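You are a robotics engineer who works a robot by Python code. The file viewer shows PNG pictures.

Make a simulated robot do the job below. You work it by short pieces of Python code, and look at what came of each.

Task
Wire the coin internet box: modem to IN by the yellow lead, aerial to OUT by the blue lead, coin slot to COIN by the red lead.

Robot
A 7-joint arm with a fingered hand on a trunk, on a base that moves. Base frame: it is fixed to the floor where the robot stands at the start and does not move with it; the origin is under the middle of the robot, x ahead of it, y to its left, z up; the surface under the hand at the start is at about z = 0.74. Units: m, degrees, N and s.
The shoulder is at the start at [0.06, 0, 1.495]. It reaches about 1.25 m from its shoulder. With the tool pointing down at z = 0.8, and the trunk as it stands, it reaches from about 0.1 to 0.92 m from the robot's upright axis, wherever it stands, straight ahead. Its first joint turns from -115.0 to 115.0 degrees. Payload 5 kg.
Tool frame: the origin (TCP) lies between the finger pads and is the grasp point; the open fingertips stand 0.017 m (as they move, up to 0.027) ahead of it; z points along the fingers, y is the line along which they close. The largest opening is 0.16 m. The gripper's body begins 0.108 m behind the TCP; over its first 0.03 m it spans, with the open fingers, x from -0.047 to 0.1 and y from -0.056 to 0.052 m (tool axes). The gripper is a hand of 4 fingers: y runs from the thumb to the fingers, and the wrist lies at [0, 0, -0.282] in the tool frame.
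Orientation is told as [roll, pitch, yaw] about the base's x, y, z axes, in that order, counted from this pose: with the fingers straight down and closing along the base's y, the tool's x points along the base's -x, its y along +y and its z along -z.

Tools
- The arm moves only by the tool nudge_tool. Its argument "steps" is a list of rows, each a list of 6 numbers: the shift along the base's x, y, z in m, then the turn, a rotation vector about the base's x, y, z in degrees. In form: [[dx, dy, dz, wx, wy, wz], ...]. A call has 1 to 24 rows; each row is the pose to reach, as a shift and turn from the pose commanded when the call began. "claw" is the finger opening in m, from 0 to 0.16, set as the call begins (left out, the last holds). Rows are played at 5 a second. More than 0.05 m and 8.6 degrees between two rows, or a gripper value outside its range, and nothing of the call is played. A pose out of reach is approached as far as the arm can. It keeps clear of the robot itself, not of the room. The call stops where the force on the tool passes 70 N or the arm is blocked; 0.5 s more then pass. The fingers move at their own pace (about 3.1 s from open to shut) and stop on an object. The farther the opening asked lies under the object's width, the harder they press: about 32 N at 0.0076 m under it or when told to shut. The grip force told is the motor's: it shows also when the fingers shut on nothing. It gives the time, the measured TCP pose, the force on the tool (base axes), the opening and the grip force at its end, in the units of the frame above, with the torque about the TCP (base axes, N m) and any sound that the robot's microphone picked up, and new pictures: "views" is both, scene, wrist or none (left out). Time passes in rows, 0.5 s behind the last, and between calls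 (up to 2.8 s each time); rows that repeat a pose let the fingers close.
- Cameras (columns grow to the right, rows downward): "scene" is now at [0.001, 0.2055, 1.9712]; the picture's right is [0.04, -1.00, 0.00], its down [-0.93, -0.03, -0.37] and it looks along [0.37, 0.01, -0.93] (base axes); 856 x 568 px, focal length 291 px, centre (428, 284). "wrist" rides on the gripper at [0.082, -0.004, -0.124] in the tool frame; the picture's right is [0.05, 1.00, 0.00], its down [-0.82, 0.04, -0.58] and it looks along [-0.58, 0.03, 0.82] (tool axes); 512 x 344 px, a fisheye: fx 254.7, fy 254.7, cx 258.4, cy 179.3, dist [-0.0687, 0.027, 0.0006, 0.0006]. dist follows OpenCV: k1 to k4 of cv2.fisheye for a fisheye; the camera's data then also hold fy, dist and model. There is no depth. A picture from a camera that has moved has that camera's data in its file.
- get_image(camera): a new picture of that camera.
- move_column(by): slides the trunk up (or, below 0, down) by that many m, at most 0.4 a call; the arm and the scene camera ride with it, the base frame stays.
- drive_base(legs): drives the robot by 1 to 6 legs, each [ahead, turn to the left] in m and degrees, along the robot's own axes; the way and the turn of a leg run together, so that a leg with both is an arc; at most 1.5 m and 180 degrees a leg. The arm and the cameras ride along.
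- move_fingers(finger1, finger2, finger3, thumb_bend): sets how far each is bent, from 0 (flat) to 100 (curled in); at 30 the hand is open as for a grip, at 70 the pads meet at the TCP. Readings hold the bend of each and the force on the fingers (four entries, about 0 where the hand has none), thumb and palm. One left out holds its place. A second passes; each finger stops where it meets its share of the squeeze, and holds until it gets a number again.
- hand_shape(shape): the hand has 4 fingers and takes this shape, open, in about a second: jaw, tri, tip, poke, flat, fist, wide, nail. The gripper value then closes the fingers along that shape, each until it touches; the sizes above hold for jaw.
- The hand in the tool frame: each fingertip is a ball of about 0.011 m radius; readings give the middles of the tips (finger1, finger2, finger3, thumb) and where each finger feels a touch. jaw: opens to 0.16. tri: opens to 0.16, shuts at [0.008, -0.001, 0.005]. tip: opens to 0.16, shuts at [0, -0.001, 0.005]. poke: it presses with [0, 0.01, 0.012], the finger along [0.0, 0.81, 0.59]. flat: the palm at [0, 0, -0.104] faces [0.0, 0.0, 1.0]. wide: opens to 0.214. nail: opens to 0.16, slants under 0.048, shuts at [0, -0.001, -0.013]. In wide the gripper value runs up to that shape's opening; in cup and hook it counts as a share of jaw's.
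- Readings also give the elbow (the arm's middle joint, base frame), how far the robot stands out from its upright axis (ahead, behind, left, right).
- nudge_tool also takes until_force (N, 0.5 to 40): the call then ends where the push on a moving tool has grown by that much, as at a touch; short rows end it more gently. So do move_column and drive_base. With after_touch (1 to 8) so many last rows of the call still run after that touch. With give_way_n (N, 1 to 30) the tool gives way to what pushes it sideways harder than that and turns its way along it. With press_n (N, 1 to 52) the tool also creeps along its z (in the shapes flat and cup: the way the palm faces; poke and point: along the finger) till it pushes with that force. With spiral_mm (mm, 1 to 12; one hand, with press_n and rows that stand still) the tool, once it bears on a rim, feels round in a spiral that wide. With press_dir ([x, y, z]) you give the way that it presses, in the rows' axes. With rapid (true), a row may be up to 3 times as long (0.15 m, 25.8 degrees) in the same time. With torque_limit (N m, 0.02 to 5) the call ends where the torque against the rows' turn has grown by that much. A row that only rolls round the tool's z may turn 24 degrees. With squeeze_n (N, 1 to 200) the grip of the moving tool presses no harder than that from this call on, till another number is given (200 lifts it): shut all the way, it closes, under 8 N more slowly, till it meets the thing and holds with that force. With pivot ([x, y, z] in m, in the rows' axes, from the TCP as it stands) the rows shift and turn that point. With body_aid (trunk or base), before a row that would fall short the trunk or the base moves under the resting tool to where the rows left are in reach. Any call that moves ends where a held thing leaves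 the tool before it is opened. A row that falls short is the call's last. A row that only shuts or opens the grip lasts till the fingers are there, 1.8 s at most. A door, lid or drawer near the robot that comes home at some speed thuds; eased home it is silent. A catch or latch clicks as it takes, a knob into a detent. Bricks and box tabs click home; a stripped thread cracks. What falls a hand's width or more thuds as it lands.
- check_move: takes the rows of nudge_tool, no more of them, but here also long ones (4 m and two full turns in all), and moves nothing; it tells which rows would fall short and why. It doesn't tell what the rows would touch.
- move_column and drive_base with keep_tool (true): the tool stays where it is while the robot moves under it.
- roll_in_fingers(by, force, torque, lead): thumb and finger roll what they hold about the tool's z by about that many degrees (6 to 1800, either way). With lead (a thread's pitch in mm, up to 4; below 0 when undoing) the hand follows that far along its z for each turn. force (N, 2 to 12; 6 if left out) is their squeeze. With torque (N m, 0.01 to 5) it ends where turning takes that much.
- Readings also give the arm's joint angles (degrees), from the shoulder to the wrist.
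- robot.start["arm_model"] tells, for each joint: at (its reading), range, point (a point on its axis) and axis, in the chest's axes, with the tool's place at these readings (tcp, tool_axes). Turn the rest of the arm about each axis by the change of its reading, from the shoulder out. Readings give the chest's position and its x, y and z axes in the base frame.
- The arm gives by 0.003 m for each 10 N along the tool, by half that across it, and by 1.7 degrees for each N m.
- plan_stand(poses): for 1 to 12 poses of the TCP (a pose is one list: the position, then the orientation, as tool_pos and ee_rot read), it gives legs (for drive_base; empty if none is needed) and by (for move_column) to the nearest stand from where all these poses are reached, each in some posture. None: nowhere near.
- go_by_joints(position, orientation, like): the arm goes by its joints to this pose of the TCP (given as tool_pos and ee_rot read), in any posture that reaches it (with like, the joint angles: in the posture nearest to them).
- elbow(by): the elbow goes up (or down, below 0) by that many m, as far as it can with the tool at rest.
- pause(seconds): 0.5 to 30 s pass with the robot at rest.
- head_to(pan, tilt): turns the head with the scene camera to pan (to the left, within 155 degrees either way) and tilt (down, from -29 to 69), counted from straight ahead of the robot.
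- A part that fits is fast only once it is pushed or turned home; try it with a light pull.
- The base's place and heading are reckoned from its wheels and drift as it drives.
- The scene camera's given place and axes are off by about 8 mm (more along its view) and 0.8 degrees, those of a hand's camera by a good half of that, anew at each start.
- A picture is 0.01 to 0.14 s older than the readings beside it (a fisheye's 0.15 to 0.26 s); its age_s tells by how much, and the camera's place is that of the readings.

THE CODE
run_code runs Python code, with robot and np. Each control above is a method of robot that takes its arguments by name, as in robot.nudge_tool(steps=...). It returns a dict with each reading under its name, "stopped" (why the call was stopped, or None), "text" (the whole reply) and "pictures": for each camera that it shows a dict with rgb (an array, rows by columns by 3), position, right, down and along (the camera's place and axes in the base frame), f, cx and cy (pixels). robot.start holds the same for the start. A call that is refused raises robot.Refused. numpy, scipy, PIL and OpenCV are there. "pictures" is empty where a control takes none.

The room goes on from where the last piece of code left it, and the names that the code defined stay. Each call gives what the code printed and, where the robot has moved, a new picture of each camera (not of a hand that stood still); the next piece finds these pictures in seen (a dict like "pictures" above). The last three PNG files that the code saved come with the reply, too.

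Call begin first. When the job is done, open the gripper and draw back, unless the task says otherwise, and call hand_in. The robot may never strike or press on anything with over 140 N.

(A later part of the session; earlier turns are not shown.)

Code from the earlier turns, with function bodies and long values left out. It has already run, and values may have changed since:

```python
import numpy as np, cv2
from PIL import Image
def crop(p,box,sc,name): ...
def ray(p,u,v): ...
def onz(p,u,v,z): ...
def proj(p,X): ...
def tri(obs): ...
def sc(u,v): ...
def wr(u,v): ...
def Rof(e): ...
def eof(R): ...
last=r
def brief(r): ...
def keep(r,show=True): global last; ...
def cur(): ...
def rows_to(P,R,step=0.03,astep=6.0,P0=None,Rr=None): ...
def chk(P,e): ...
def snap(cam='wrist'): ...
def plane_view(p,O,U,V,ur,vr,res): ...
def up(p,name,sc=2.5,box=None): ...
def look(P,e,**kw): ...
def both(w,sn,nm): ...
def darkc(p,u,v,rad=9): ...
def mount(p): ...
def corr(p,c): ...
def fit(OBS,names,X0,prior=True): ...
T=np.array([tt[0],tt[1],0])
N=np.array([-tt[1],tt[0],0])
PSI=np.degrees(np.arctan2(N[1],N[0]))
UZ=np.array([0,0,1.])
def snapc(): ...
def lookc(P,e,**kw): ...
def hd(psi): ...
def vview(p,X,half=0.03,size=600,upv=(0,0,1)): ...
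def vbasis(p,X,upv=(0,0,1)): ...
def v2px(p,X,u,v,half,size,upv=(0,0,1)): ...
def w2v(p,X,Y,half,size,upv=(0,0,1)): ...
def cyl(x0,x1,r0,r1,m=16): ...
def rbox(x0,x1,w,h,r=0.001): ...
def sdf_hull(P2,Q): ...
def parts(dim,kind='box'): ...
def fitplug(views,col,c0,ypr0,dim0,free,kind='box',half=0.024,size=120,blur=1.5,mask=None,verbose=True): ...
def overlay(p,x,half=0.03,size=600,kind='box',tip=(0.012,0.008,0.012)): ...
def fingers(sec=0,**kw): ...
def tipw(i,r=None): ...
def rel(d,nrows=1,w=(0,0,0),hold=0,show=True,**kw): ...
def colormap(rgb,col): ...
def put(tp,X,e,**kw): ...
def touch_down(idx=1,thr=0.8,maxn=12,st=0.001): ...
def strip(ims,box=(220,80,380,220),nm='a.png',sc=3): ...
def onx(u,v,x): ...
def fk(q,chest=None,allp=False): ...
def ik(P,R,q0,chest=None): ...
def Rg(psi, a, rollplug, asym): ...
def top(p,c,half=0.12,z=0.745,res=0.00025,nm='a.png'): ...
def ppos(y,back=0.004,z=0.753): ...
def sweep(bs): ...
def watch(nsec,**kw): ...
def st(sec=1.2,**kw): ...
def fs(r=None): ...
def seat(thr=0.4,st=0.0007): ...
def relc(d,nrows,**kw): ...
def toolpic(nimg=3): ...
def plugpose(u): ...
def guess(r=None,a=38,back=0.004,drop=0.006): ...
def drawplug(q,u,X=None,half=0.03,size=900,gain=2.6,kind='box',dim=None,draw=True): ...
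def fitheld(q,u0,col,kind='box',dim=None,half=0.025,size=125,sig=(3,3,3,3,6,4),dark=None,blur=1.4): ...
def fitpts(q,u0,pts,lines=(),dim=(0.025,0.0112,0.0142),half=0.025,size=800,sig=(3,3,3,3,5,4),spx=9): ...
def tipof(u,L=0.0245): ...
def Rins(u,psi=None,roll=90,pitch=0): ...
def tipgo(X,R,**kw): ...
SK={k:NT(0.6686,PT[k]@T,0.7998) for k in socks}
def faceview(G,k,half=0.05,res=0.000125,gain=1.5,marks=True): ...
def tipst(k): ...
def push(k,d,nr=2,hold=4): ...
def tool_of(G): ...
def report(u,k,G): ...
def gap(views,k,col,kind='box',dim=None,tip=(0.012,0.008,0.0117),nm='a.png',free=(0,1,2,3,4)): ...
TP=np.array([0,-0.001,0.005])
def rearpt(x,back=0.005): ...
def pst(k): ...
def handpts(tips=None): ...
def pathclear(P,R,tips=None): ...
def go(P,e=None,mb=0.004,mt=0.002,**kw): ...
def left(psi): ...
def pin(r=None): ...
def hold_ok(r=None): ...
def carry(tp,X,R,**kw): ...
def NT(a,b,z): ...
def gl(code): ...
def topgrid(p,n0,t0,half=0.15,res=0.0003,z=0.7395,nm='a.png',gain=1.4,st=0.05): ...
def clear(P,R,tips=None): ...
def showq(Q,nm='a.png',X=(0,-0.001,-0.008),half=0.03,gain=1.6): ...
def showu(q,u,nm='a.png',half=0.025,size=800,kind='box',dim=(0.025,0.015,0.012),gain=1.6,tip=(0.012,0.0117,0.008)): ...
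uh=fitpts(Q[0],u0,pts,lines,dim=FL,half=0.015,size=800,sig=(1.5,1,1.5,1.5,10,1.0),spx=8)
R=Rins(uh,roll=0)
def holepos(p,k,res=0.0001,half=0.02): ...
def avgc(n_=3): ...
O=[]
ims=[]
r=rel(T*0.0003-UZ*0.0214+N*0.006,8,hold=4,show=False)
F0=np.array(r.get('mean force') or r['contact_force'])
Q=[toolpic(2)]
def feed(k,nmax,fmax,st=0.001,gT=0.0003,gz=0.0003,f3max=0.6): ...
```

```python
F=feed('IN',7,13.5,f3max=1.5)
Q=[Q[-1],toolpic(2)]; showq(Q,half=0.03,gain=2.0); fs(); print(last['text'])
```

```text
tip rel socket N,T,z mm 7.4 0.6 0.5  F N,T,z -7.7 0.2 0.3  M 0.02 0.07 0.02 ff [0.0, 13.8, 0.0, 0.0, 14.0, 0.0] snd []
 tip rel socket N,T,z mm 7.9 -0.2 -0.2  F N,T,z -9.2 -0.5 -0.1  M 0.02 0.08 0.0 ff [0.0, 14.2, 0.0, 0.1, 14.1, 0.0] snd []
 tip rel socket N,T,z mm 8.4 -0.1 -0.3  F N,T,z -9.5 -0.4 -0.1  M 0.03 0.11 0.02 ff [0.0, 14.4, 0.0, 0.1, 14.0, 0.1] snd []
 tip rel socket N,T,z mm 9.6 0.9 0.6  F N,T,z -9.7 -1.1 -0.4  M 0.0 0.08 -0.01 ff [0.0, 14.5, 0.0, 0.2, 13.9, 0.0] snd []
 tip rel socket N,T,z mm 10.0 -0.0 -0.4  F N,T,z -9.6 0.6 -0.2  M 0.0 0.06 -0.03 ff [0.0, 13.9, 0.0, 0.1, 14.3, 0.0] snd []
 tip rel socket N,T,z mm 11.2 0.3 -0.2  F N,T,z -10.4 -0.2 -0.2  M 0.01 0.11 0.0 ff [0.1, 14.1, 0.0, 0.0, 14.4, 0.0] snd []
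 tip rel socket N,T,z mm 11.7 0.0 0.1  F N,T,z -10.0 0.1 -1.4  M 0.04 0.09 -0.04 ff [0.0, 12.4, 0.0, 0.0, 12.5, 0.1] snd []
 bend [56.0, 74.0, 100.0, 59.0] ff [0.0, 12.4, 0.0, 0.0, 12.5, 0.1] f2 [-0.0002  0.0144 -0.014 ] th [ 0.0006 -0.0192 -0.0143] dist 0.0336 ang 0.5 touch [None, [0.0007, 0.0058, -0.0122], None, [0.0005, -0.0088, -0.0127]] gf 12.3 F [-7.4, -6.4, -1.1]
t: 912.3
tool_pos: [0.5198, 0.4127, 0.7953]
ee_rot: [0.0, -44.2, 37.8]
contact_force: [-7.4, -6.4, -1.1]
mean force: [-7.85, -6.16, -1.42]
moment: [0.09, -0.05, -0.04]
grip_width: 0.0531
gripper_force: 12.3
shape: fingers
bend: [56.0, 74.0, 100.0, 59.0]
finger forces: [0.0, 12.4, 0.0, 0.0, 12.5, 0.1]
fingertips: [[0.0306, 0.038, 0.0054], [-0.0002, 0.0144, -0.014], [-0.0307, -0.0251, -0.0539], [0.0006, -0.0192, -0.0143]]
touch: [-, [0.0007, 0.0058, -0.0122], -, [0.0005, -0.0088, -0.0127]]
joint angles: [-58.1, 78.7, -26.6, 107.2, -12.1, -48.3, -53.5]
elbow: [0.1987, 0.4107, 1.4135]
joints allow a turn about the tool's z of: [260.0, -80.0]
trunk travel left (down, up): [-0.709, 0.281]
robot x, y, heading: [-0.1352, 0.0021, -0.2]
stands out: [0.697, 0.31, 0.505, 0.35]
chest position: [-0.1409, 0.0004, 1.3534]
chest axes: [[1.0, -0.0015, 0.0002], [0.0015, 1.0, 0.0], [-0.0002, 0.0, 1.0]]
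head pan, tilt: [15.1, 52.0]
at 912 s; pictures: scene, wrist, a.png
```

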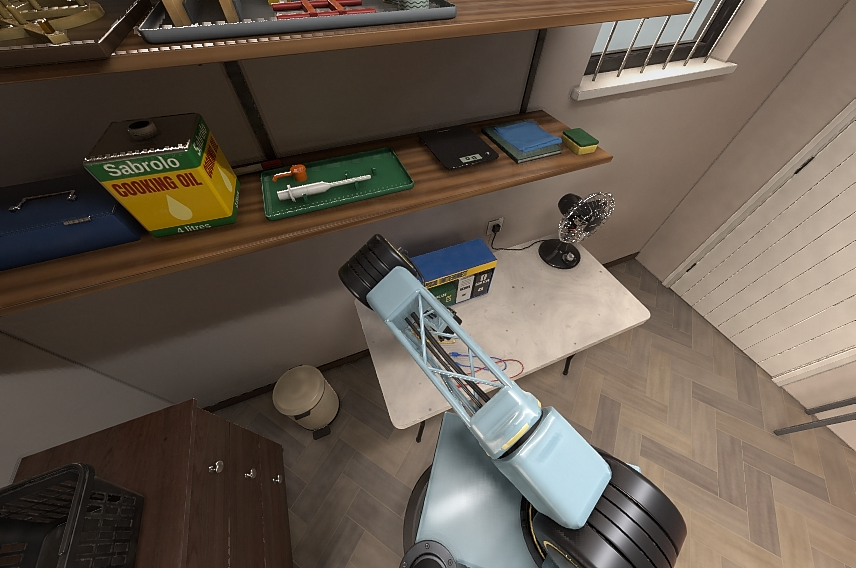

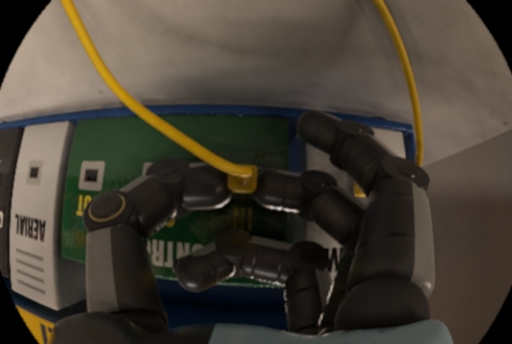

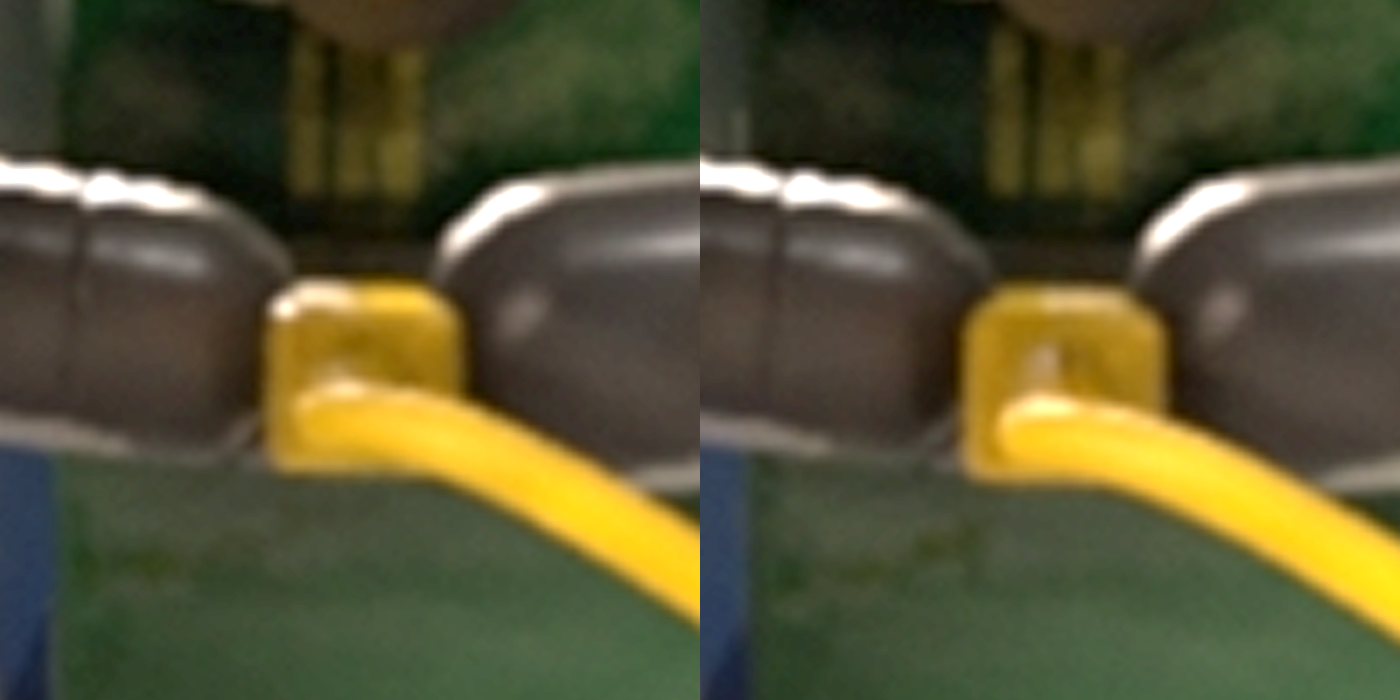

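```python
push('IN',-N*0.002,nr=2,hold=3); 
for sq in (6,3,1):
    r=rel([0,0,0],hold=4,squeeze_n=sq,show=False); tipst('IN')
for i in range(4):
    push('IN',UZ*0.0015-N*0.0005,nr=1,hold=2); fs()
Q=[Q[-1],toolpic(2)]; showq(Q,half=0.03,gain=2.0)
```

```text
tip rel socket N,T,z mm 11.7 0.4 0.2  F N,T,z -6.1 0.2 -0.9  M 0.04 0.08 0.02 ff [0.0, 10.0, 0.0, 0.1, 10.8, 0.0] snd []
 tip rel socket N,T,z mm 12.4 0.4 0.6  F N,T,z -5.6 0.4 -1.5  M 0.01 0.11 -0.05 ff [0.1, 6.0, 1.4, 0.0, 5.7, 0.1] snd []
 tip rel socket N,T,z mm 12.1 0.9 1.0  F N,T,z -5.4 0.5 -1.3  M 0.07 0.08 -0.04 ff [0.1, 4.7, 1.3, 0.1, 5.4, 0.0] snd []
 tip rel socket N,T,z mm 12.4 0.8 1.0  F N,T,z -5.6 0.7 -0.7  M 0.01 0.16 0.0 ff [0.0, 3.1, 2.8, 0.1, 4.0, 0.1] snd []
 tip rel socket N,T,z mm 12.9 -1.0 0.5  F N,T,z -3.9 -0.2 -2.9  M -0.01 0.22 -0.01 ff [0.1, 1.6, 3.6, 0.1, 2.0, 0.0] snd []
 bend [56.0, 73.0, 100.0, 59.0] ff [0.1, 1.6, 3.6, 0.1, 2.0, 0.0] f2 [-0.0004  0.0148 -0.0141] th [-0.0002 -0.0198 -0.0137] dist 0.0346 ang -0.7 touch [None, [0.0002, 0.0067, -0.0135], [-0.0393, -0.0053, -0.0283], [-0.0002, -0.0089, -0.0143]] gf 3.6 F [-3.1, -4.0, -4.0]
 tip rel socket N,T,z mm 11.9 -0.5 3.5  F N,T,z -3.5 0.1 -2.1  M -0.0 0.16 -0.02 ff [0.0, 1.2, 3.7, 0.0, 1.3, 0.1] snd []
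 bend [56.0, 73.0, 100.0, 59.0] ff [0.0, 1.2, 3.7, 0.0, 1.3, 0.1] f2 [-0.0001  0.0159 -0.0139] th [ 0.0003 -0.0196 -0.0156] dist 0.0355 ang 2.7 touch [None, [0.0004, 0.0058, -0.0132], [-0.0385, -0.0047, -0.0287], [0.0009, -0.0087, -0.0141]] gf 3.2 F [-4.0, -2.6, -1.5]
 tip rel socket N,T,z mm 12.5 -0.5 6.0  F N,T,z -2.5 0.4 -0.7  M 0.01 0.11 0.01 ff [0.1, 0.7, 2.0, 0.0, 1.3, 0.0] snd []
 bend [56.0, 73.0, 100.0, 58.0] ff [0.1, 0.7, 2.0, 0.0, 1.3, 0.0] f2 [ 0.0004  0.0151 -0.0145] th [ 0.     -0.0193 -0.0145] dist 0.0344 ang 0.0 touch [None, [0.0028, 0.006, -0.012], [-0.0392, -0.0056, -0.0283], [0.0026, -0.0095, -0.0126]] gf 1.8 F [-0.8, -1.1, -0.8]
 tip rel socket N,T,z mm 12.0 -0.6 7.0  F N,T,z -1.8 0.7 -0.2  M 0.05 0.07 0.01 ff [0.0, 0.4, 1.1, 0.0, 0.8, 0.1] snd []
 bend [56.0, 73.0, 100.0, 58.0] ff [0.0, 0.4, 1.1, 0.0, 0.8, 0.1] f2 [ 0.0004  0.0151 -0.0145] th [ 0.     -0.0193 -0.0145] dist 0.0344 ang 0.0 touch [None, [0.0047, 0.0066, -0.0109], [-0.04, -0.0052, -0.029], [0.0035, -0.0083, -0.0097]] gf 1.2 F [-0.7, -1.5, 0.2]
at 921 s; pictures: scene, wrist, a.png
```

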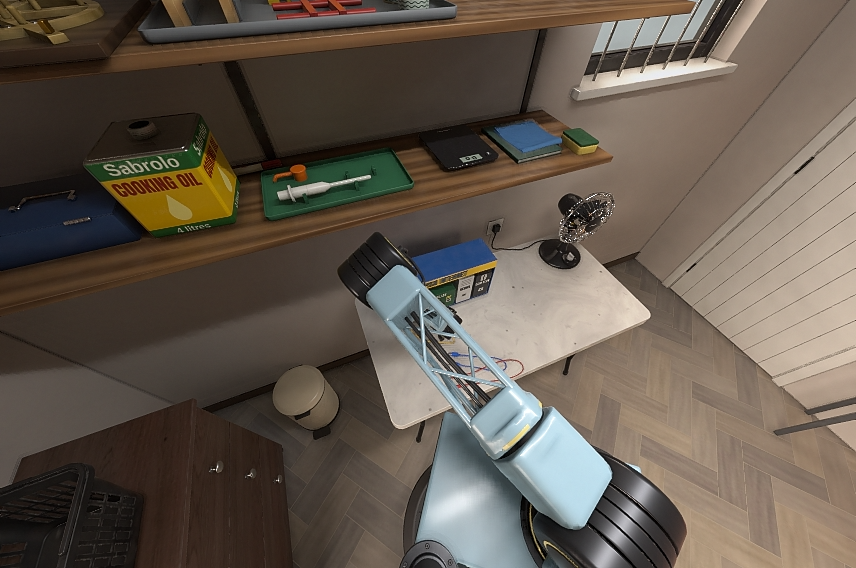

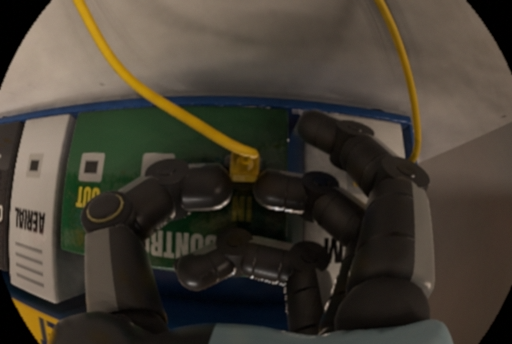

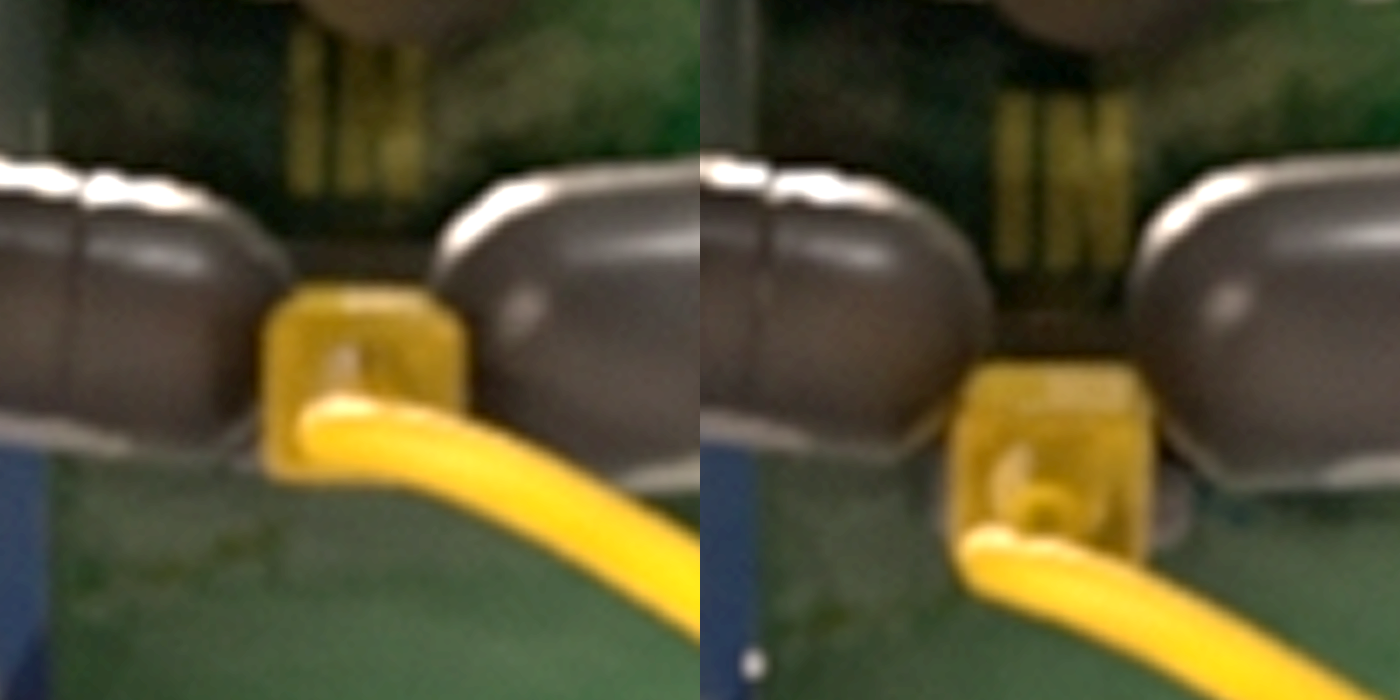

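```python
push('IN',UZ*0.008-N*0.004,nr=4,hold=1)
push('IN',UZ*0.02-N*0.03,nr=4,hold=1)
r=rel([0,0,0],squeeze_n=28,show=False)
fingers(1.5,finger1=56,finger2=60,finger3=100,thumb_bend=59)
V=[]
for ps,a,dn,dz in ((PSI,15,0.06,0.04),(PSI+30,25,0.06,0.04),(PSI-25,25,0.07,0.04)):
    R=Rg(ps,a,0,0); X=SK['IN']-N*dn+UZ*dz; 
    try:
        put(TP,X,R,show=False); keep(robot.pause(seconds=0.6),False); V.append(snapc())
    except RuntimeError as ex: print(ex)
Image.fromarray(np.hstack([np.clip(vview(p,SK['IN']-N*0.015,0.035,600)*1.7,0,255).astype(np.uint8) for p in V])).save('a.png')
```

```text
tip rel socket N,T,z mm 11.8 -0.7 9.3  F N,T,z -0.6 -0.2 1.0  M -0.0 -0.03 0.0 ff [0.1, 0.0, 0.0, 0.1, 1.0, 0.1] snd []
    stopped in row 3: the held thing left the tool; the commanded pose is now the measured one
 tip rel socket N,T,z mm -18.4 -2.7 30.6  F N,T,z 0.0 -0.5 -0.6  M -0.02 -0.0 -0.02 ff [0.0, 0.0, 0.0, 0.1, 0.0, 0.0] snd []
bend [56.0, 60.0, 100.0, 59.0] ff [0.0, 0.0, 0.0, 0.1, 0.1, 0.0] tips [[0.0306, 0.038, 0.0054], [-0.0002, 0.0299, 0.0056], [-0.0306, -0.0246, -0.0526], [-0.0003, -0.035, 0.0043]] w 0.0641 gf 0.0
at 935 s; pictures: scene, wrist, a.png
```

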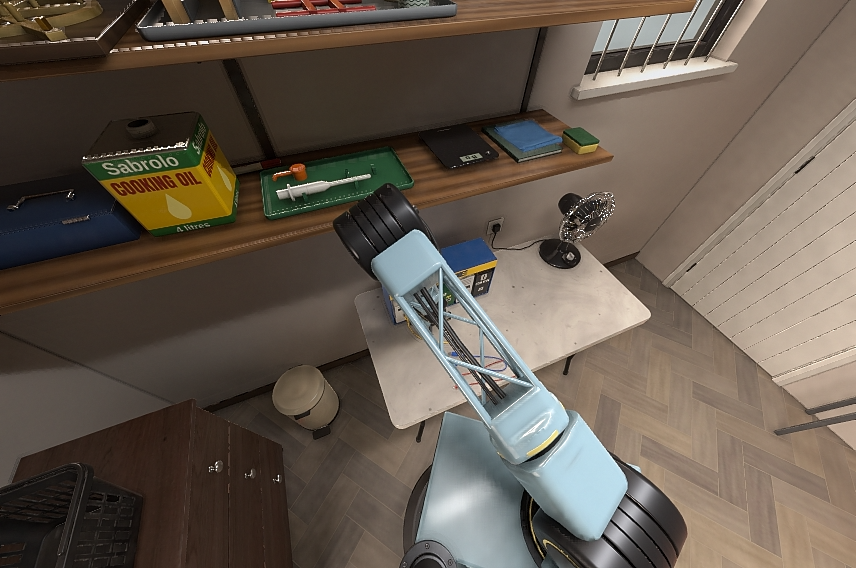

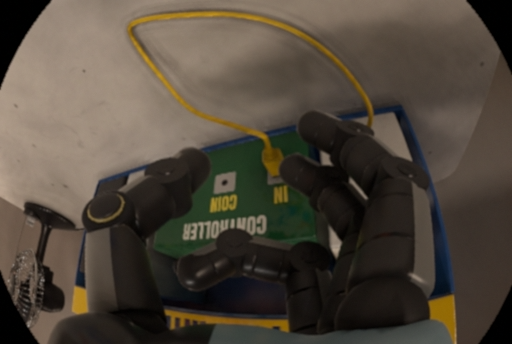

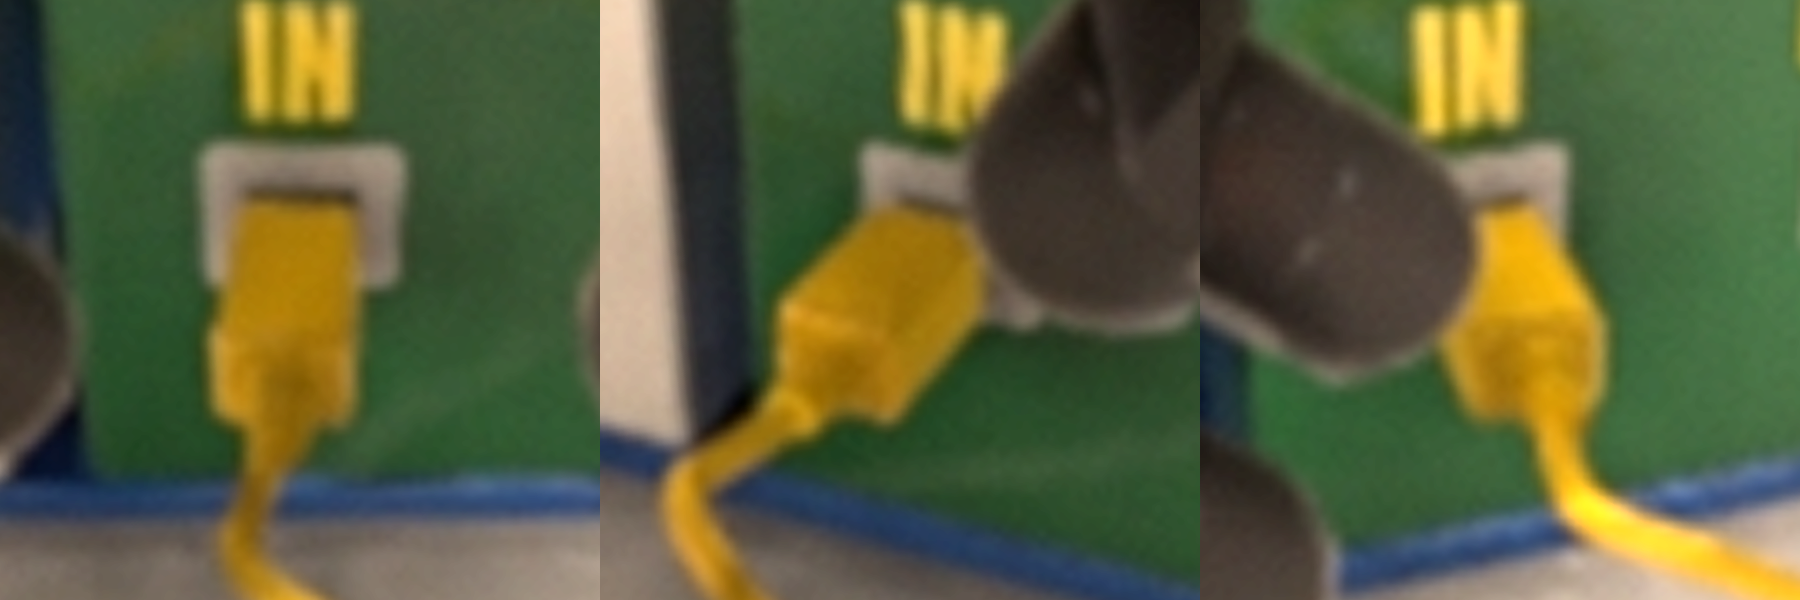

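```python
gap(V[:1],'IN','yellow',nm=None,free=(0,1,3))
def regrip(k,back=0.0228,a=42,b2=72,bt=72,sq=28,dz=0.0):
    R=Rg(PSI,a,0,0); X=SK[k]-N*back+UZ*dz
    put(TP,X-R[:,2]*0.035,R,show=False)
    r=put(TP,X,R,step=0.006,until_force=3,show=False); print(r['stopped']); rel([0,0,0],hold=2,show=False,squeeze_n=sq); pst(k)
    q=toolpic(2)
    fingers(0,finger2=65,thumb_bend=65)
    fingers(1.0,finger2=b2,thumb_bend=bt); fs(); pst(k)
    return [q,toolpic(2)]
Q=regrip('IN'); showq(Q,X=(0,-0.001,0.005),gain=2.0)
```

```text
fit c [511.3802 404.8937 799.8   ] ypr [30.7859  0.     90.    ] dim [25. 12. 15.] rms 0.19269690506564835
IN shoulder N,T,z mm -4.0 0.3 0.0 yaw -6.9
None
 pinch N,T,z mm -23.4 -0.4 -0.8  F N,T,z 0.0 -0.1 0.0  M -0.03 -0.03 0.0 ff [0.0, 0.0, 0.0, 0.0, 0.1, 0.0] w 0.064 []
bend [56.0, 65.0, 100.0, 65.0] ff [0.0, 0.1, 0.1, 0.0, 0.0, 0.1] tips [[0.0306, 0.038, 0.0054], [-0.0005, 0.021, 0.0056], [-0.0306, -0.0246, -0.0526], [-0.0002, -0.0235, 0.0038]] w 0.0532 gf 0.0
bend [56.0, 64.0, 100.0, 70.0] ff [0.1, 12.8, 0.1, 0.1, 22.0, 0.0] tips [[0.0306, 0.038, 0.0054], [0.0, 0.0224, 0.0077], [-0.0306, -0.0246, -0.0526], [0.0002, -0.0101, 0.0036]] w 0.0421 gf 17.6
 bend [56.0, 64.0, 100.0, 70.0] ff [0.1, 12.8, 0.1, 0.1, 22.0, 0.0] f2 [0.     0.0224 0.0077] th [ 0.0002 -0.0101  0.0036] dist 0.0328 ang 7.2 touch [None, [0.0008, 0.0142, 0.0064], None, [-0.0014, -0.0011, 0.0036]] gf 17.6 F [5.6, -8.3, 0.8]
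 pinch N,T,z mm -23.6 2.2 -1.6  F N,T,z 0.6 9.3 0.2  M 0.08 -0.0 -0.01 ff [0.1, 12.8, 0.1, 0.1, 22.0, 0.0] w 0.0421 []
at 942 s; pictures: scene, wrist, a.png
```

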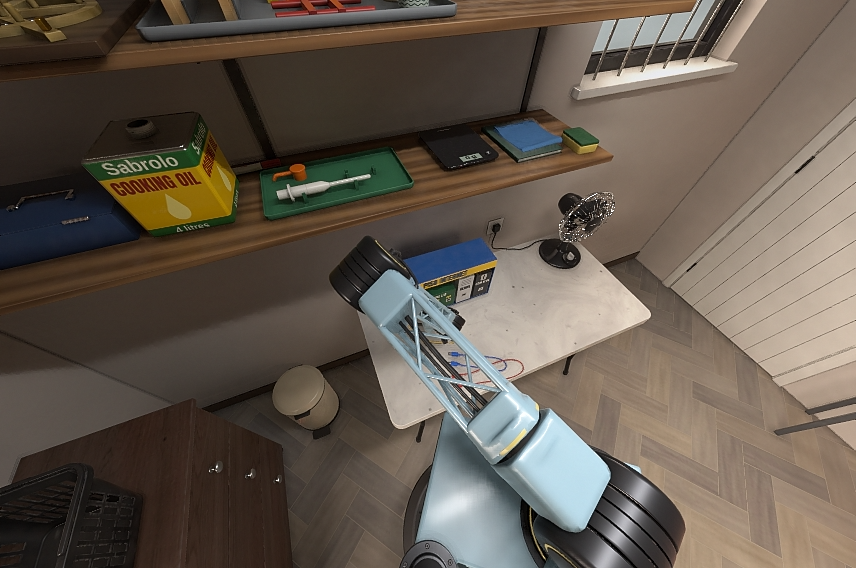

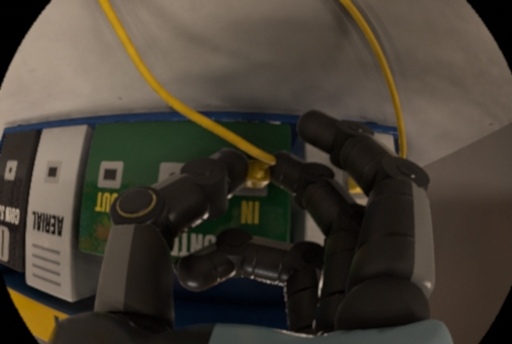

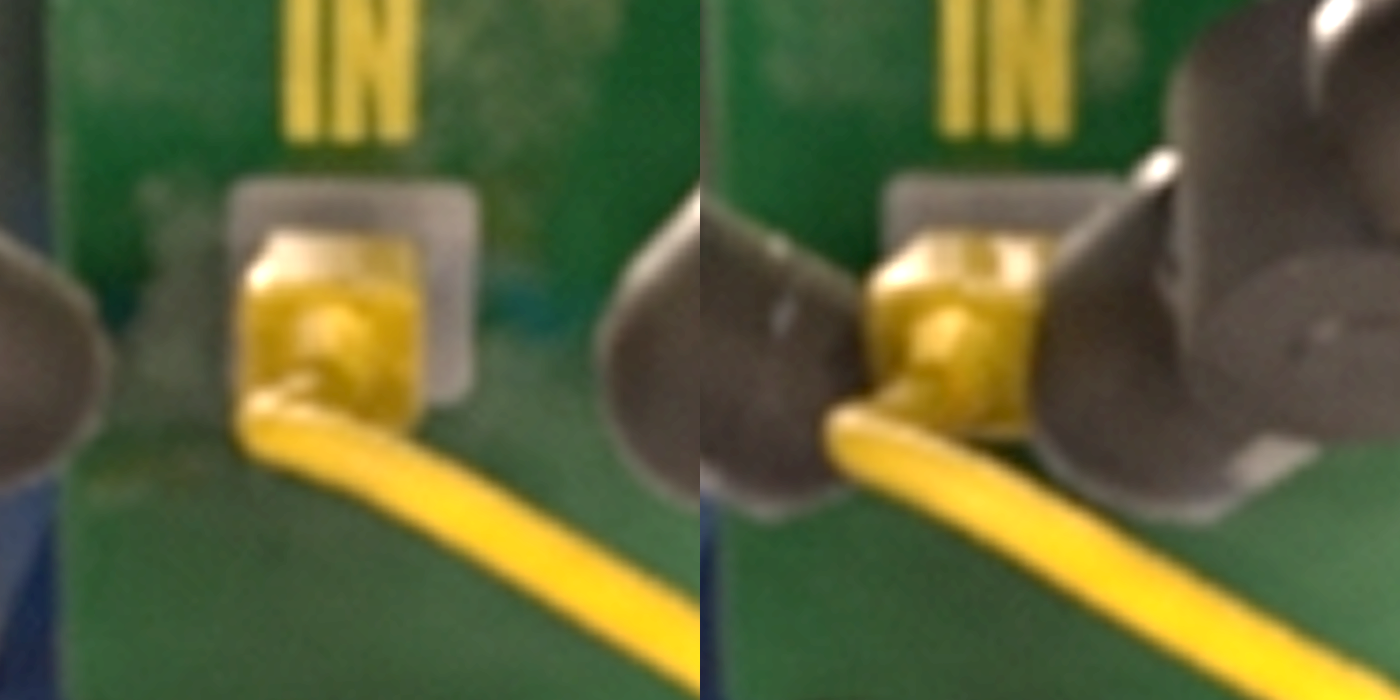

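```python
def relax(k,n_=6,tol=0.8):
    for i in range(n_):
        F=np.array(last.get('mean force') or last['contact_force'])
        if abs(F@T)<tol and abs(F[2])<tol and i>0: break
        rel(T*np.clip(0.00035*(F@T),-0.002,0.002)+UZ*np.clip(0.0003*F[2],-0.0015,0.0015),1,hold=4,show=False); pst(k)
def home(k,nmax=10,fmax=17,st=0.0012):
    for i in range(nmax):
        F=np.array(last.get('mean force') or last['contact_force'])
        d=N*st+T*np.clip(0.0003*(F@T),-0.0006,0.0006)*(abs(F@T)>0.6)+UZ*np.clip(0.0003*F[2],-0.0006,0.0006)*(abs(F[2])>0.8)
        rel(d,1,hold=3,show=False); F=pst(k)
        if 'heard' in last['text'] or -F@N>fmax or not hold_ok() or last['finger forces'][2]>1: break
relax('IN'); fs()
home('IN')
```

```text
pinch N,T,z mm -22.5 3.4 -1.6  F N,T,z 0.5 6.8 -0.4  M 0.07 0.01 0.04 ff [0.0, 13.3, 0.0, 0.0, 19.7, 0.1] w 0.0418 []
 pinch N,T,z mm -21.8 5.8 -1.9  F N,T,z -0.7 4.9 0.1  M 0.12 0.01 0.04 ff [0.0, 13.8, 0.0, 0.0, 19.0, 0.0] w 0.041 []
 pinch N,T,z mm -22.5 6.5 -0.5  F N,T,z -0.7 3.3 0.1  M 0.14 -0.04 0.07 ff [0.0, 14.5, 0.0, 0.0, 17.9, 0.0] w 0.0402 []
 pinch N,T,z mm -22.1 7.4 -1.8  F N,T,z -0.2 2.7 0.1  M 0.11 -0.05 0.05 ff [0.0, 15.0, 0.0, 0.0, 17.4, 0.1] w 0.0396 []
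 pinch N,T,z mm -22.3 7.6 -1.5  F N,T,z 1.3 2.4 -0.4  M 0.09 -0.03 0.03 ff [0.1, 14.6, 0.1, 0.1, 16.9, 0.0] w 0.0395 []
 pinch N,T,z mm -21.8 7.1 -1.4  F N,T,z 0.8 1.1 -0.2  M 0.14 -0.04 0.06 ff [0.0, 15.4, 0.0, 0.0, 16.3, 0.0] w 0.0392 []
 bend [56.0, 62.0, 100.0, 72.0] ff [0.0, 15.4, 0.0, 0.0, 16.3, 0.0] f2 [0.0006 0.0261 0.0099] th [ 0.0004 -0.0059  0.0022] dist 0.0329 ang 13.5 touch [None, [0.002, 0.0191, 0.0075], None, [-0.0009, 0.0043, 0.002]] gf 15.9 F [0.8, -0.7, 0.2]
 pinch N,T,z mm -21.5 7.5 -1.2  F N,T,z -1.8 0.9 -0.0  M 0.12 -0.02 0.09 ff [0.0, 15.4, 0.2, 0.0, 16.5, 0.0] w 0.0386 []
 pinch N,T,z mm -20.5 8.5 -1.9  F N,T,z -3.5 0.8 -0.0  M 0.19 -0.02 0.09 ff [0.1, 15.7, 0.0, 0.0, 16.8, 0.1] w 0.038 []
 pinch N,T,z mm -20.1 8.7 -1.8  F N,T,z -5.4 0.9 -0.1  M 0.14 0.0 0.11 ff [0.0, 15.6, 0.0, 0.1, 17.4, 0.0] w 0.0382 []
 pinch N,T,z mm -20.5 9.5 -1.6  F N,T,z -6.7 0.9 -0.1  M 0.15 -0.03 0.17 ff [0.0, 16.0, 0.1, 0.0, 18.1, 0.0] w 0.0379 []
 pinch N,T,z mm -20.4 9.5 -1.5  F N,T,z -8.8 1.6 -0.2  M 0.11 -0.04 0.18 ff [0.1, 15.8, 0.0, 0.0, 18.4, 0.0] w 0.0379 []
 pinch N,T,z mm -21.8 8.9 -1.7  F N,T,z -10.7 1.0 0.2  M 0.13 -0.06 0.2 ff [0.0, 16.0, 0.0, 0.0, 18.7, 0.0] w 0.0372 []
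 pinch N,T,z mm -20.5 10.8 -3.4  F N,T,z -11.9 1.2 0.2  M 0.14 -0.05 0.19 ff [0.0, 16.0, 0.1, 0.0, 19.2, 0.1] w 0.0369 []
 pinch N,T,z mm -19.4 11.5 -2.6  F N,T,z -12.6 1.4 0.3  M 0.11 -0.01 0.19 ff [0.0, 16.2, 0.1, 0.0, 19.6, 0.0] w 0.0368 []
 pinch N,T,z mm -19.1 12.3 -2.7  F N,T,z -14.1 1.5 0.2  M 0.09 -0.0 0.23 ff [0.1, 16.0, 0.0, 0.0, 19.9, 0.0] w 0.0358 []
 pinch N,T,z mm -18.7 12.7 -2.6  F N,T,z -14.5 1.3 -0.0  M 0.13 0.01 0.28 ff [0.1, 16.3, 0.0, 0.1, 19.4, 0.0] w 0.036 []
at 958 s; pictures: scene, wrist
```

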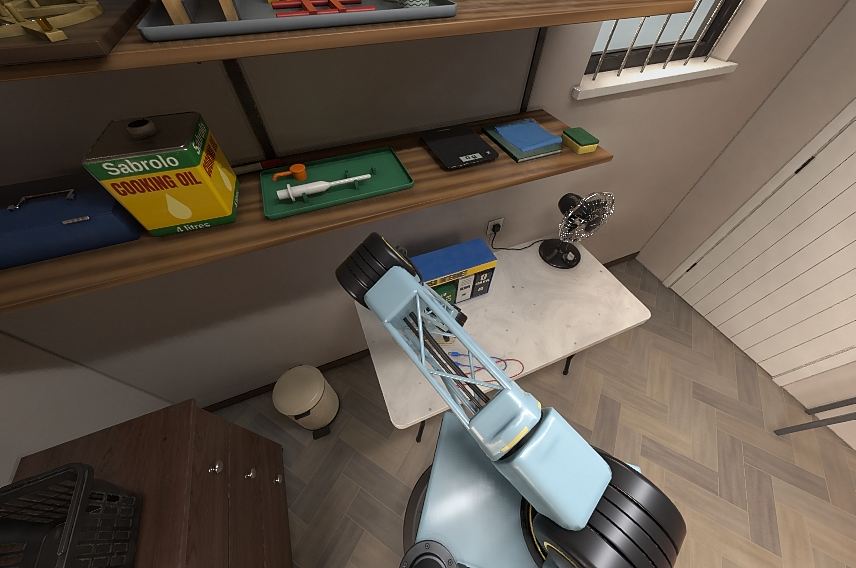

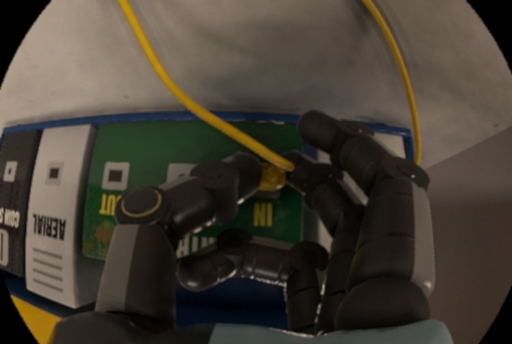

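```python
fs(); Q=[toolpic(2)]
for i in range(4):
    rel(-N*0.0015,1,hold=3,show=False); F=pst('IN')
    if -F@N<3: break
fs()
for b2,bt in ((60,70),(57,67),(55,64)):
    fingers(0,finger2=b2,thumb_bend=bt); pst('IN')
fingers(0.5,finger2=55,thumb_bend=62)
Q.append(toolpic(2)); showq(Q,X=(0,0.008,0.005),gain=2.2)
```

```text
bend [56.0, 60.0, 100.0, 76.0] ff [0.1, 16.3, 0.0, 0.1, 19.4, 0.0] f2 [0.     0.0286 0.0103] th [ 0.     -0.0018 -0.0014] dist 0.0326 ang 21.1 touch [None, [0.0001, 0.0211, 0.0081], None, [-0.0015, 0.0082, -0.0001]] gf 18.1 F [-11.1, -10.0, 0.1]
 pinch N,T,z mm -18.8 12.8 -2.5  F N,T,z -13.7 0.9 0.2  M 0.12 -0.06 0.25 ff [0.0, 16.2, 0.1, 0.0, 19.0, 0.1] w 0.036 []
 pinch N,T,z mm -18.9 12.6 -2.5  F N,T,z -11.4 2.1 -0.0  M 0.12 0.01 0.23 ff [0.0, 15.8, 0.0, 0.0, 19.2, 0.0] w 0.036 []
 pinch N,T,z mm -19.2 12.5 -2.4  F N,T,z -7.1 1.7 -0.1  M 0.1 -0.01 0.14 ff [0.0, 15.4, 0.0, 0.0, 18.4, 0.0] w 0.0359 []
 pinch N,T,z mm -19.4 12.4 -2.6  F N,T,z -4.8 2.7 0.0  M 0.08 -0.02 0.11 ff [0.1, 14.9, 0.0, 0.0, 18.9, 0.1] w 0.0359 []
 bend [56.0, 60.0, 100.0, 75.0] ff [0.1, 14.9, 0.0, 0.0, 18.9, 0.1] f2 [0.     0.0286 0.0103] th [ 0.     -0.0018 -0.0014] dist 0.0326 ang 21.1 touch [None, [0.0, 0.0222, 0.0075], None, [-0.0012, 0.0076, 0.0003]] gf 17.1 F [-2.5, -4.6, -0.8]
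bend [56.0, 60.0, 100.0, 70.0] ff [0.0, 0.2, 0.0, 0.0, 0.0, 0.0] tips [[0.0306, 0.038, 0.0054], [0.0002, 0.0315, 0.0057], [-0.0306, -0.0246, -0.0526], [-0.0002, -0.0138, 0.004]] w 0.0454 gf 0.2
 pinch N,T,z mm -18.3 11.1 -1.1  F N,T,z -1.2 1.0 0.1  M 0.02 0.03 0.0 ff [0.0, 0.2, 0.0, 0.0, 0.0, 0.0] w 0.0454 []
bend [56.0, 56.0, 100.0, 67.0] ff [0.0, 0.0, 0.0, 0.0, 0.1, 0.0] tips [[0.0306, 0.038, 0.0054], [0.0005, 0.0391, 0.006], [-0.0306, -0.0246, -0.0526], [0.0008, -0.0185, 0.0039]] w 0.0498 gf 0.1
 pinch N,T,z mm -18.3 11.3 -1.0  F N,T,z 0.0 -0.1 -0.0  M -0.01 0.02 0.02 ff [0.0, 0.0, 0.0, 0.0, 0.1, 0.0] w 0.0498 []
bend [56.0, 55.0, 100.0, 65.0] ff [0.1, 0.0, 0.1, 0.1, 0.0, 0.0] tips [[0.0306, 0.038, 0.0054], [0.0003, 0.0396, 0.0062], [-0.0306, -0.0246, -0.0526], [-0.0003, -0.0239, 0.004]] w 0.0547 gf 0.1
 pinch N,T,z mm -18.3 11.2 -1.0  F N,T,z -0.0 -0.2 -0.1  M -0.04 -0.01 0.03 ff [0.1, 0.0, 0.1, 0.1, 0.0, 0.0] w 0.0547 []
bend [56.0, 55.0, 100.0, 63.0] ff [0.1, 0.0, 0.0, 0.0, 0.0, 0.0] tips [[0.0306, 0.038, 0.0054], [0.0003, 0.0396, 0.0062], [-0.0306, -0.0246, -0.0526], [-0.0001, -0.0284, 0.005]] w 0.0583 gf 0.1
at 966 s; pictures: scene, wrist, a.png
```

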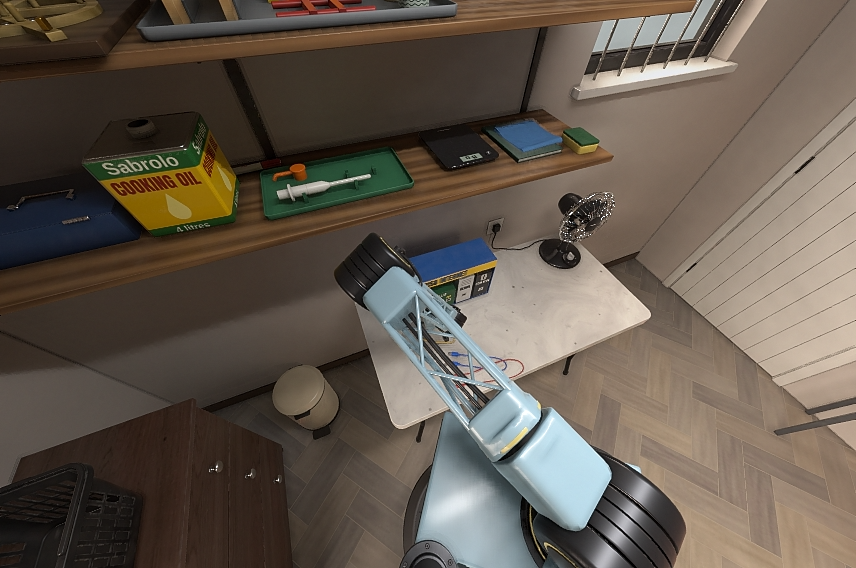

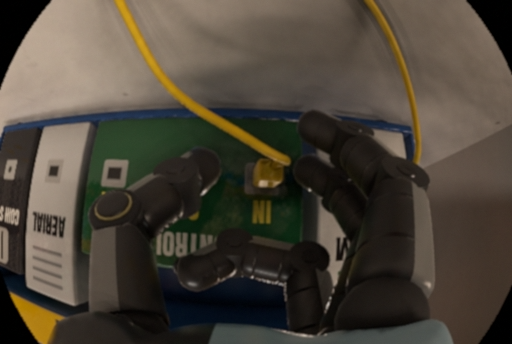

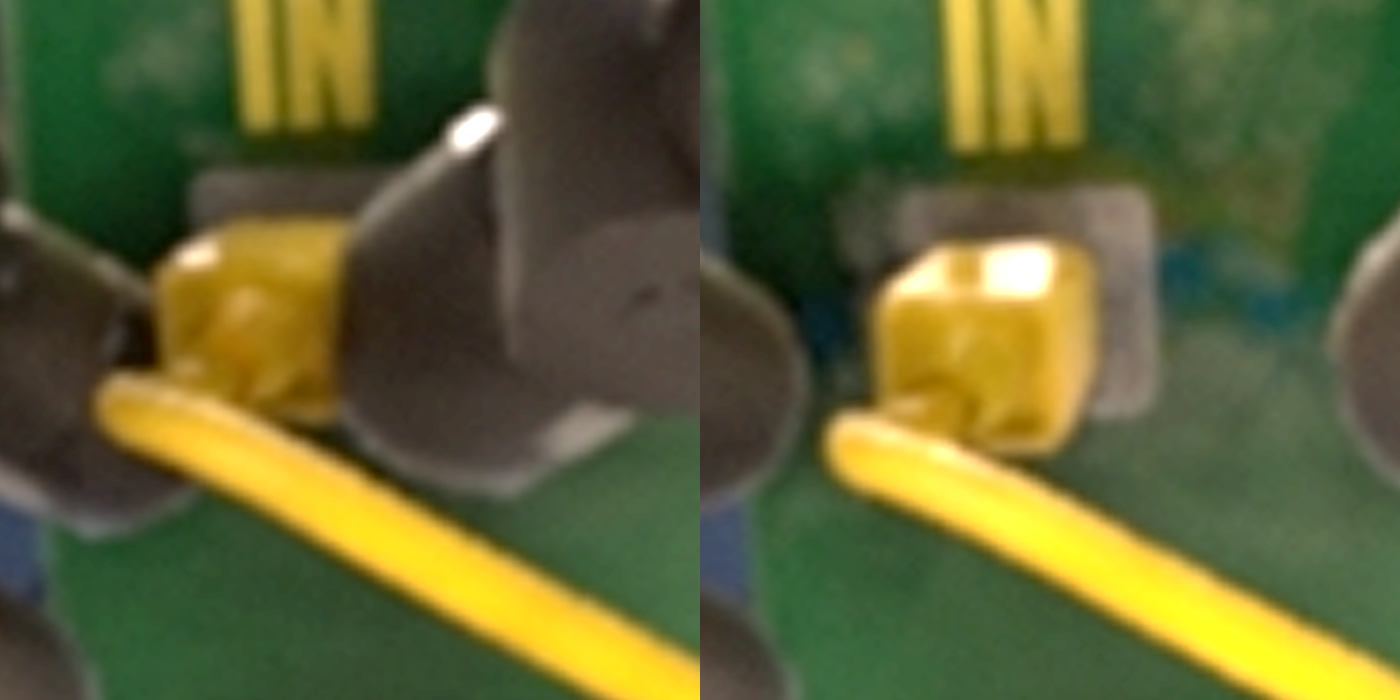

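```python
def behind(k,back=0.039,a=42,b2=67.5,bt=68,dz=0.0,dT=0.0):
    R=Rg(PSI,a,0,0); X=SK[k]-N*back+UZ*dz+T*dT
    r=put(TP,X,R,step=0.004,until_force=3,show=False); print(r['stopped']); rel([0,0,0],hold=2,show=False,squeeze_n=28); pst(k)
    q=toolpic(2)
    fingers(0,finger2=64,thumb_bend=64.5)
    fingers(0.5,finger2=b2,thumb_bend=bt); fs(); pst(k)
    return [q,toolpic(2)]
Q=behind('IN'); showq(Q,X=(0,-0.001,0.005),gain=2.0)
```

```text
None
 pinch N,T,z mm -36.4 -0.9 -0.2  F N,T,z -0.5 0.0 -0.4  M 0.01 0.02 0.01 ff [0.0, 0.0, 0.1, 0.0, 0.0, 0.0] w 0.0583 []
bend [56.0, 64.0, 100.0, 64.0] ff [0.1, 0.1, 0.0, 0.0, 0.1, 0.0] tips [[0.0306, 0.038, 0.0054], [0.0001, 0.0232, 0.0059], [-0.0306, -0.0246, -0.0526], [0.0, -0.0248, 0.0029]] w 0.0556 gf 0.0
bend [56.0, 67.0, 100.0, 68.0] ff [0.0, 0.2, 0.0, 0.0, 0.0, 0.1] tips [[0.0306, 0.038, 0.0054], [-0.0002, 0.0178, 0.0071], [-0.0306, -0.0246, -0.0526], [0.0, -0.0171, 0.0038]] w 0.0484 gf 0.1
 bend [56.0, 67.0, 100.0, 68.0] ff [0.0, 0.2, 0.0, 0.0, 0.0, 0.1] f2 [-0.0002  0.0178  0.0071] th [ 0.     -0.0171  0.0038] dist 0.0351 ang 5.4 touch None gf 0.1 F [-0.8, -0.5, 0.2]
 pinch N,T,z mm -36.4 -0.9 -0.2  F N,T,z -0.1 -0.3 -0.1  M -0.04 -0.01 0.04 ff [0.0, 0.2, 0.0, 0.0, 0.0, 0.1] w 0.0484 []
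at 971 s; pictures: scene, wrist, a.png
```

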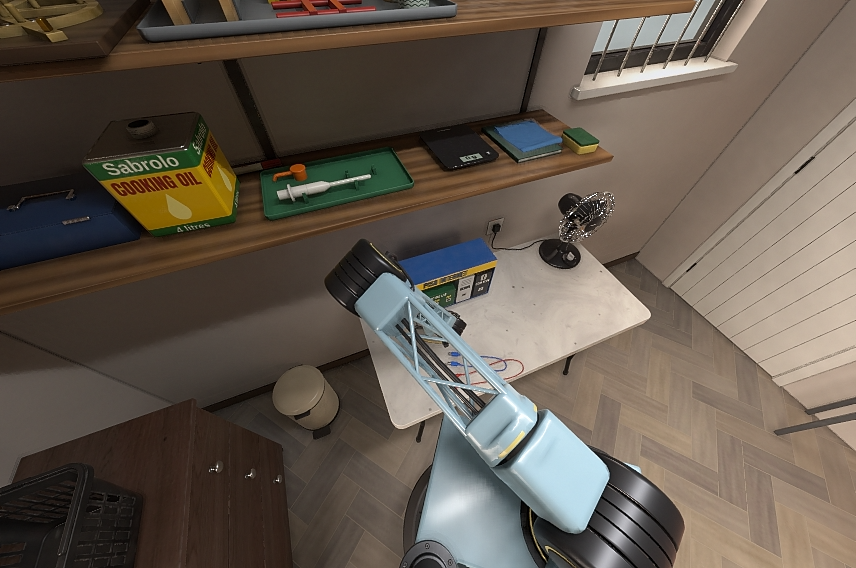

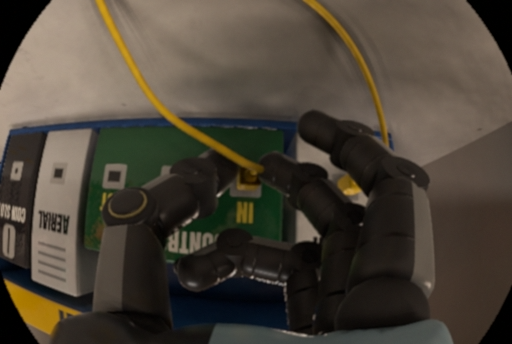

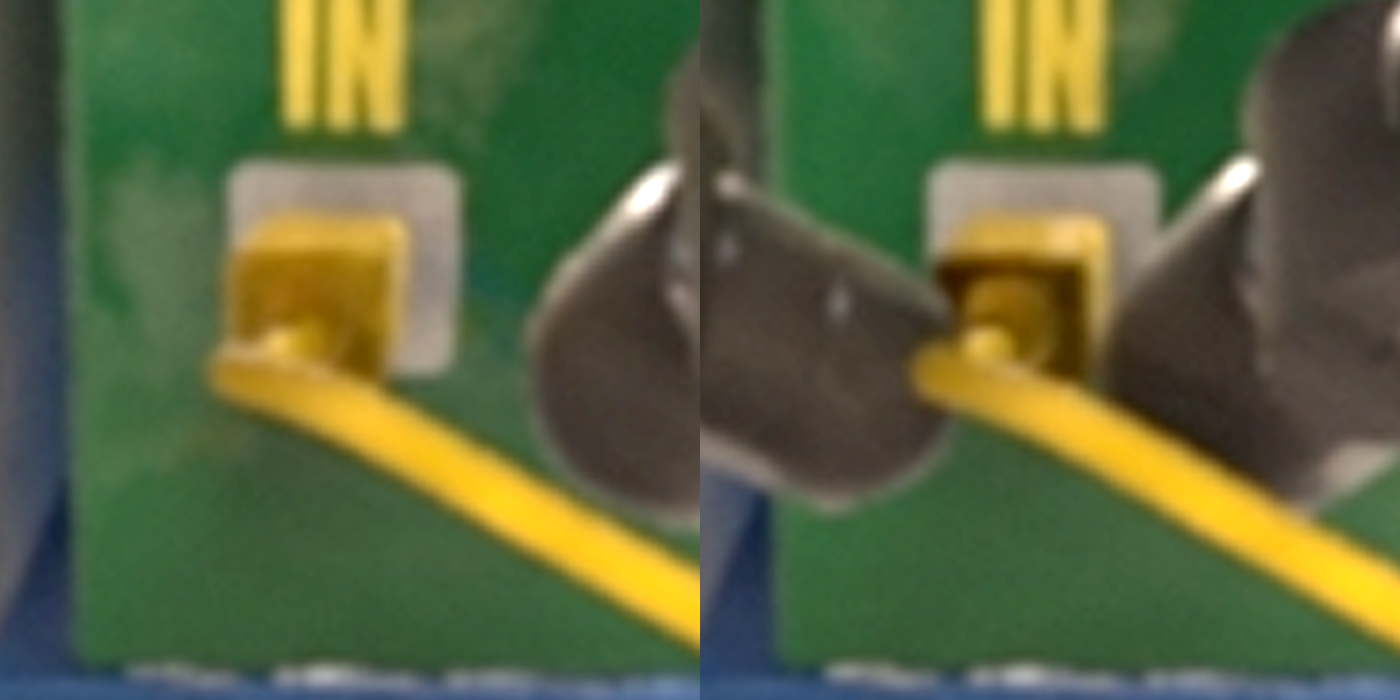

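```python
rel(UZ*0.0015+T*0.0015,2,hold=2,show=False); pst('IN')
fingers(0.5,finger2=69,thumb_bend=69.5); fs(); pst('IN')
Q=[toolpic(2)]
home('IN',nmax=14,fmax=18,st=0.0013); fs()
Q.append(toolpic(2)); showq(Q,X=(0,-0.001,0.005),gain=2.0)
```

```text
pinch N,T,z mm -35.7 0.7 1.7  F N,T,z -1.2 -0.6 -0.7  M -0.03 0.02 0.01 ff [0.0, 0.8, 0.1, 0.0, 0.0, 0.0] w 0.0484 []
bend [56.0, 69.0, 100.0, 67.0] ff [0.1, 3.0, 0.0, 0.0, 0.0, 0.0] tips [[0.0306, 0.038, 0.0054], [-0.0003, 0.0122, 0.0073], [-0.0306, -0.0246, -0.0526], [0.0005, -0.0218, 0.0058]] w 0.053 gf 1.6
 bend [56.0, 69.0, 100.0, 67.0] ff [0.1, 3.0, 0.0, 0.0, 0.0, 0.0] f2 [-0.0003  0.0122  0.0073] th [ 0.0005 -0.0218  0.0058] dist 0.034 ang 2.5 touch [None, [-0.0044, 0.0061, 0.0121], None, None] gf 1.6 F [-2.5, -0.8, -0.5]
 pinch N,T,z mm -37.7 -0.5 2.0  F N,T,z -1.8 -0.5 0.0  M -0.01 -0.01 0.04 ff [0.1, 3.0, 0.0, 0.0, 0.0, 0.0] w 0.053 []
 pinch N,T,z mm -37.8 -0.4 0.7  F N,T,z -2.9 -0.0 -0.2  M -0.02 0.01 0.06 ff [0.1, 2.9, 0.0, 0.0, 0.1, 0.0] w 0.054 []
 bend [56.0, 70.0, 100.0, 67.0] ff [0.1, 2.9, 0.0, 0.0, 0.1, 0.0] f2 [-0.0003  0.0103  0.0039] th [ 0.0002 -0.0237  0.0069] dist 0.0341 ang -5.0 touch [None, [-0.0038, 0.0045, 0.0094], None, None] gf 1.7 F [-2.4, 0.8, -0.7]
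at 976 s; pictures: scene, wrist, a.png
```

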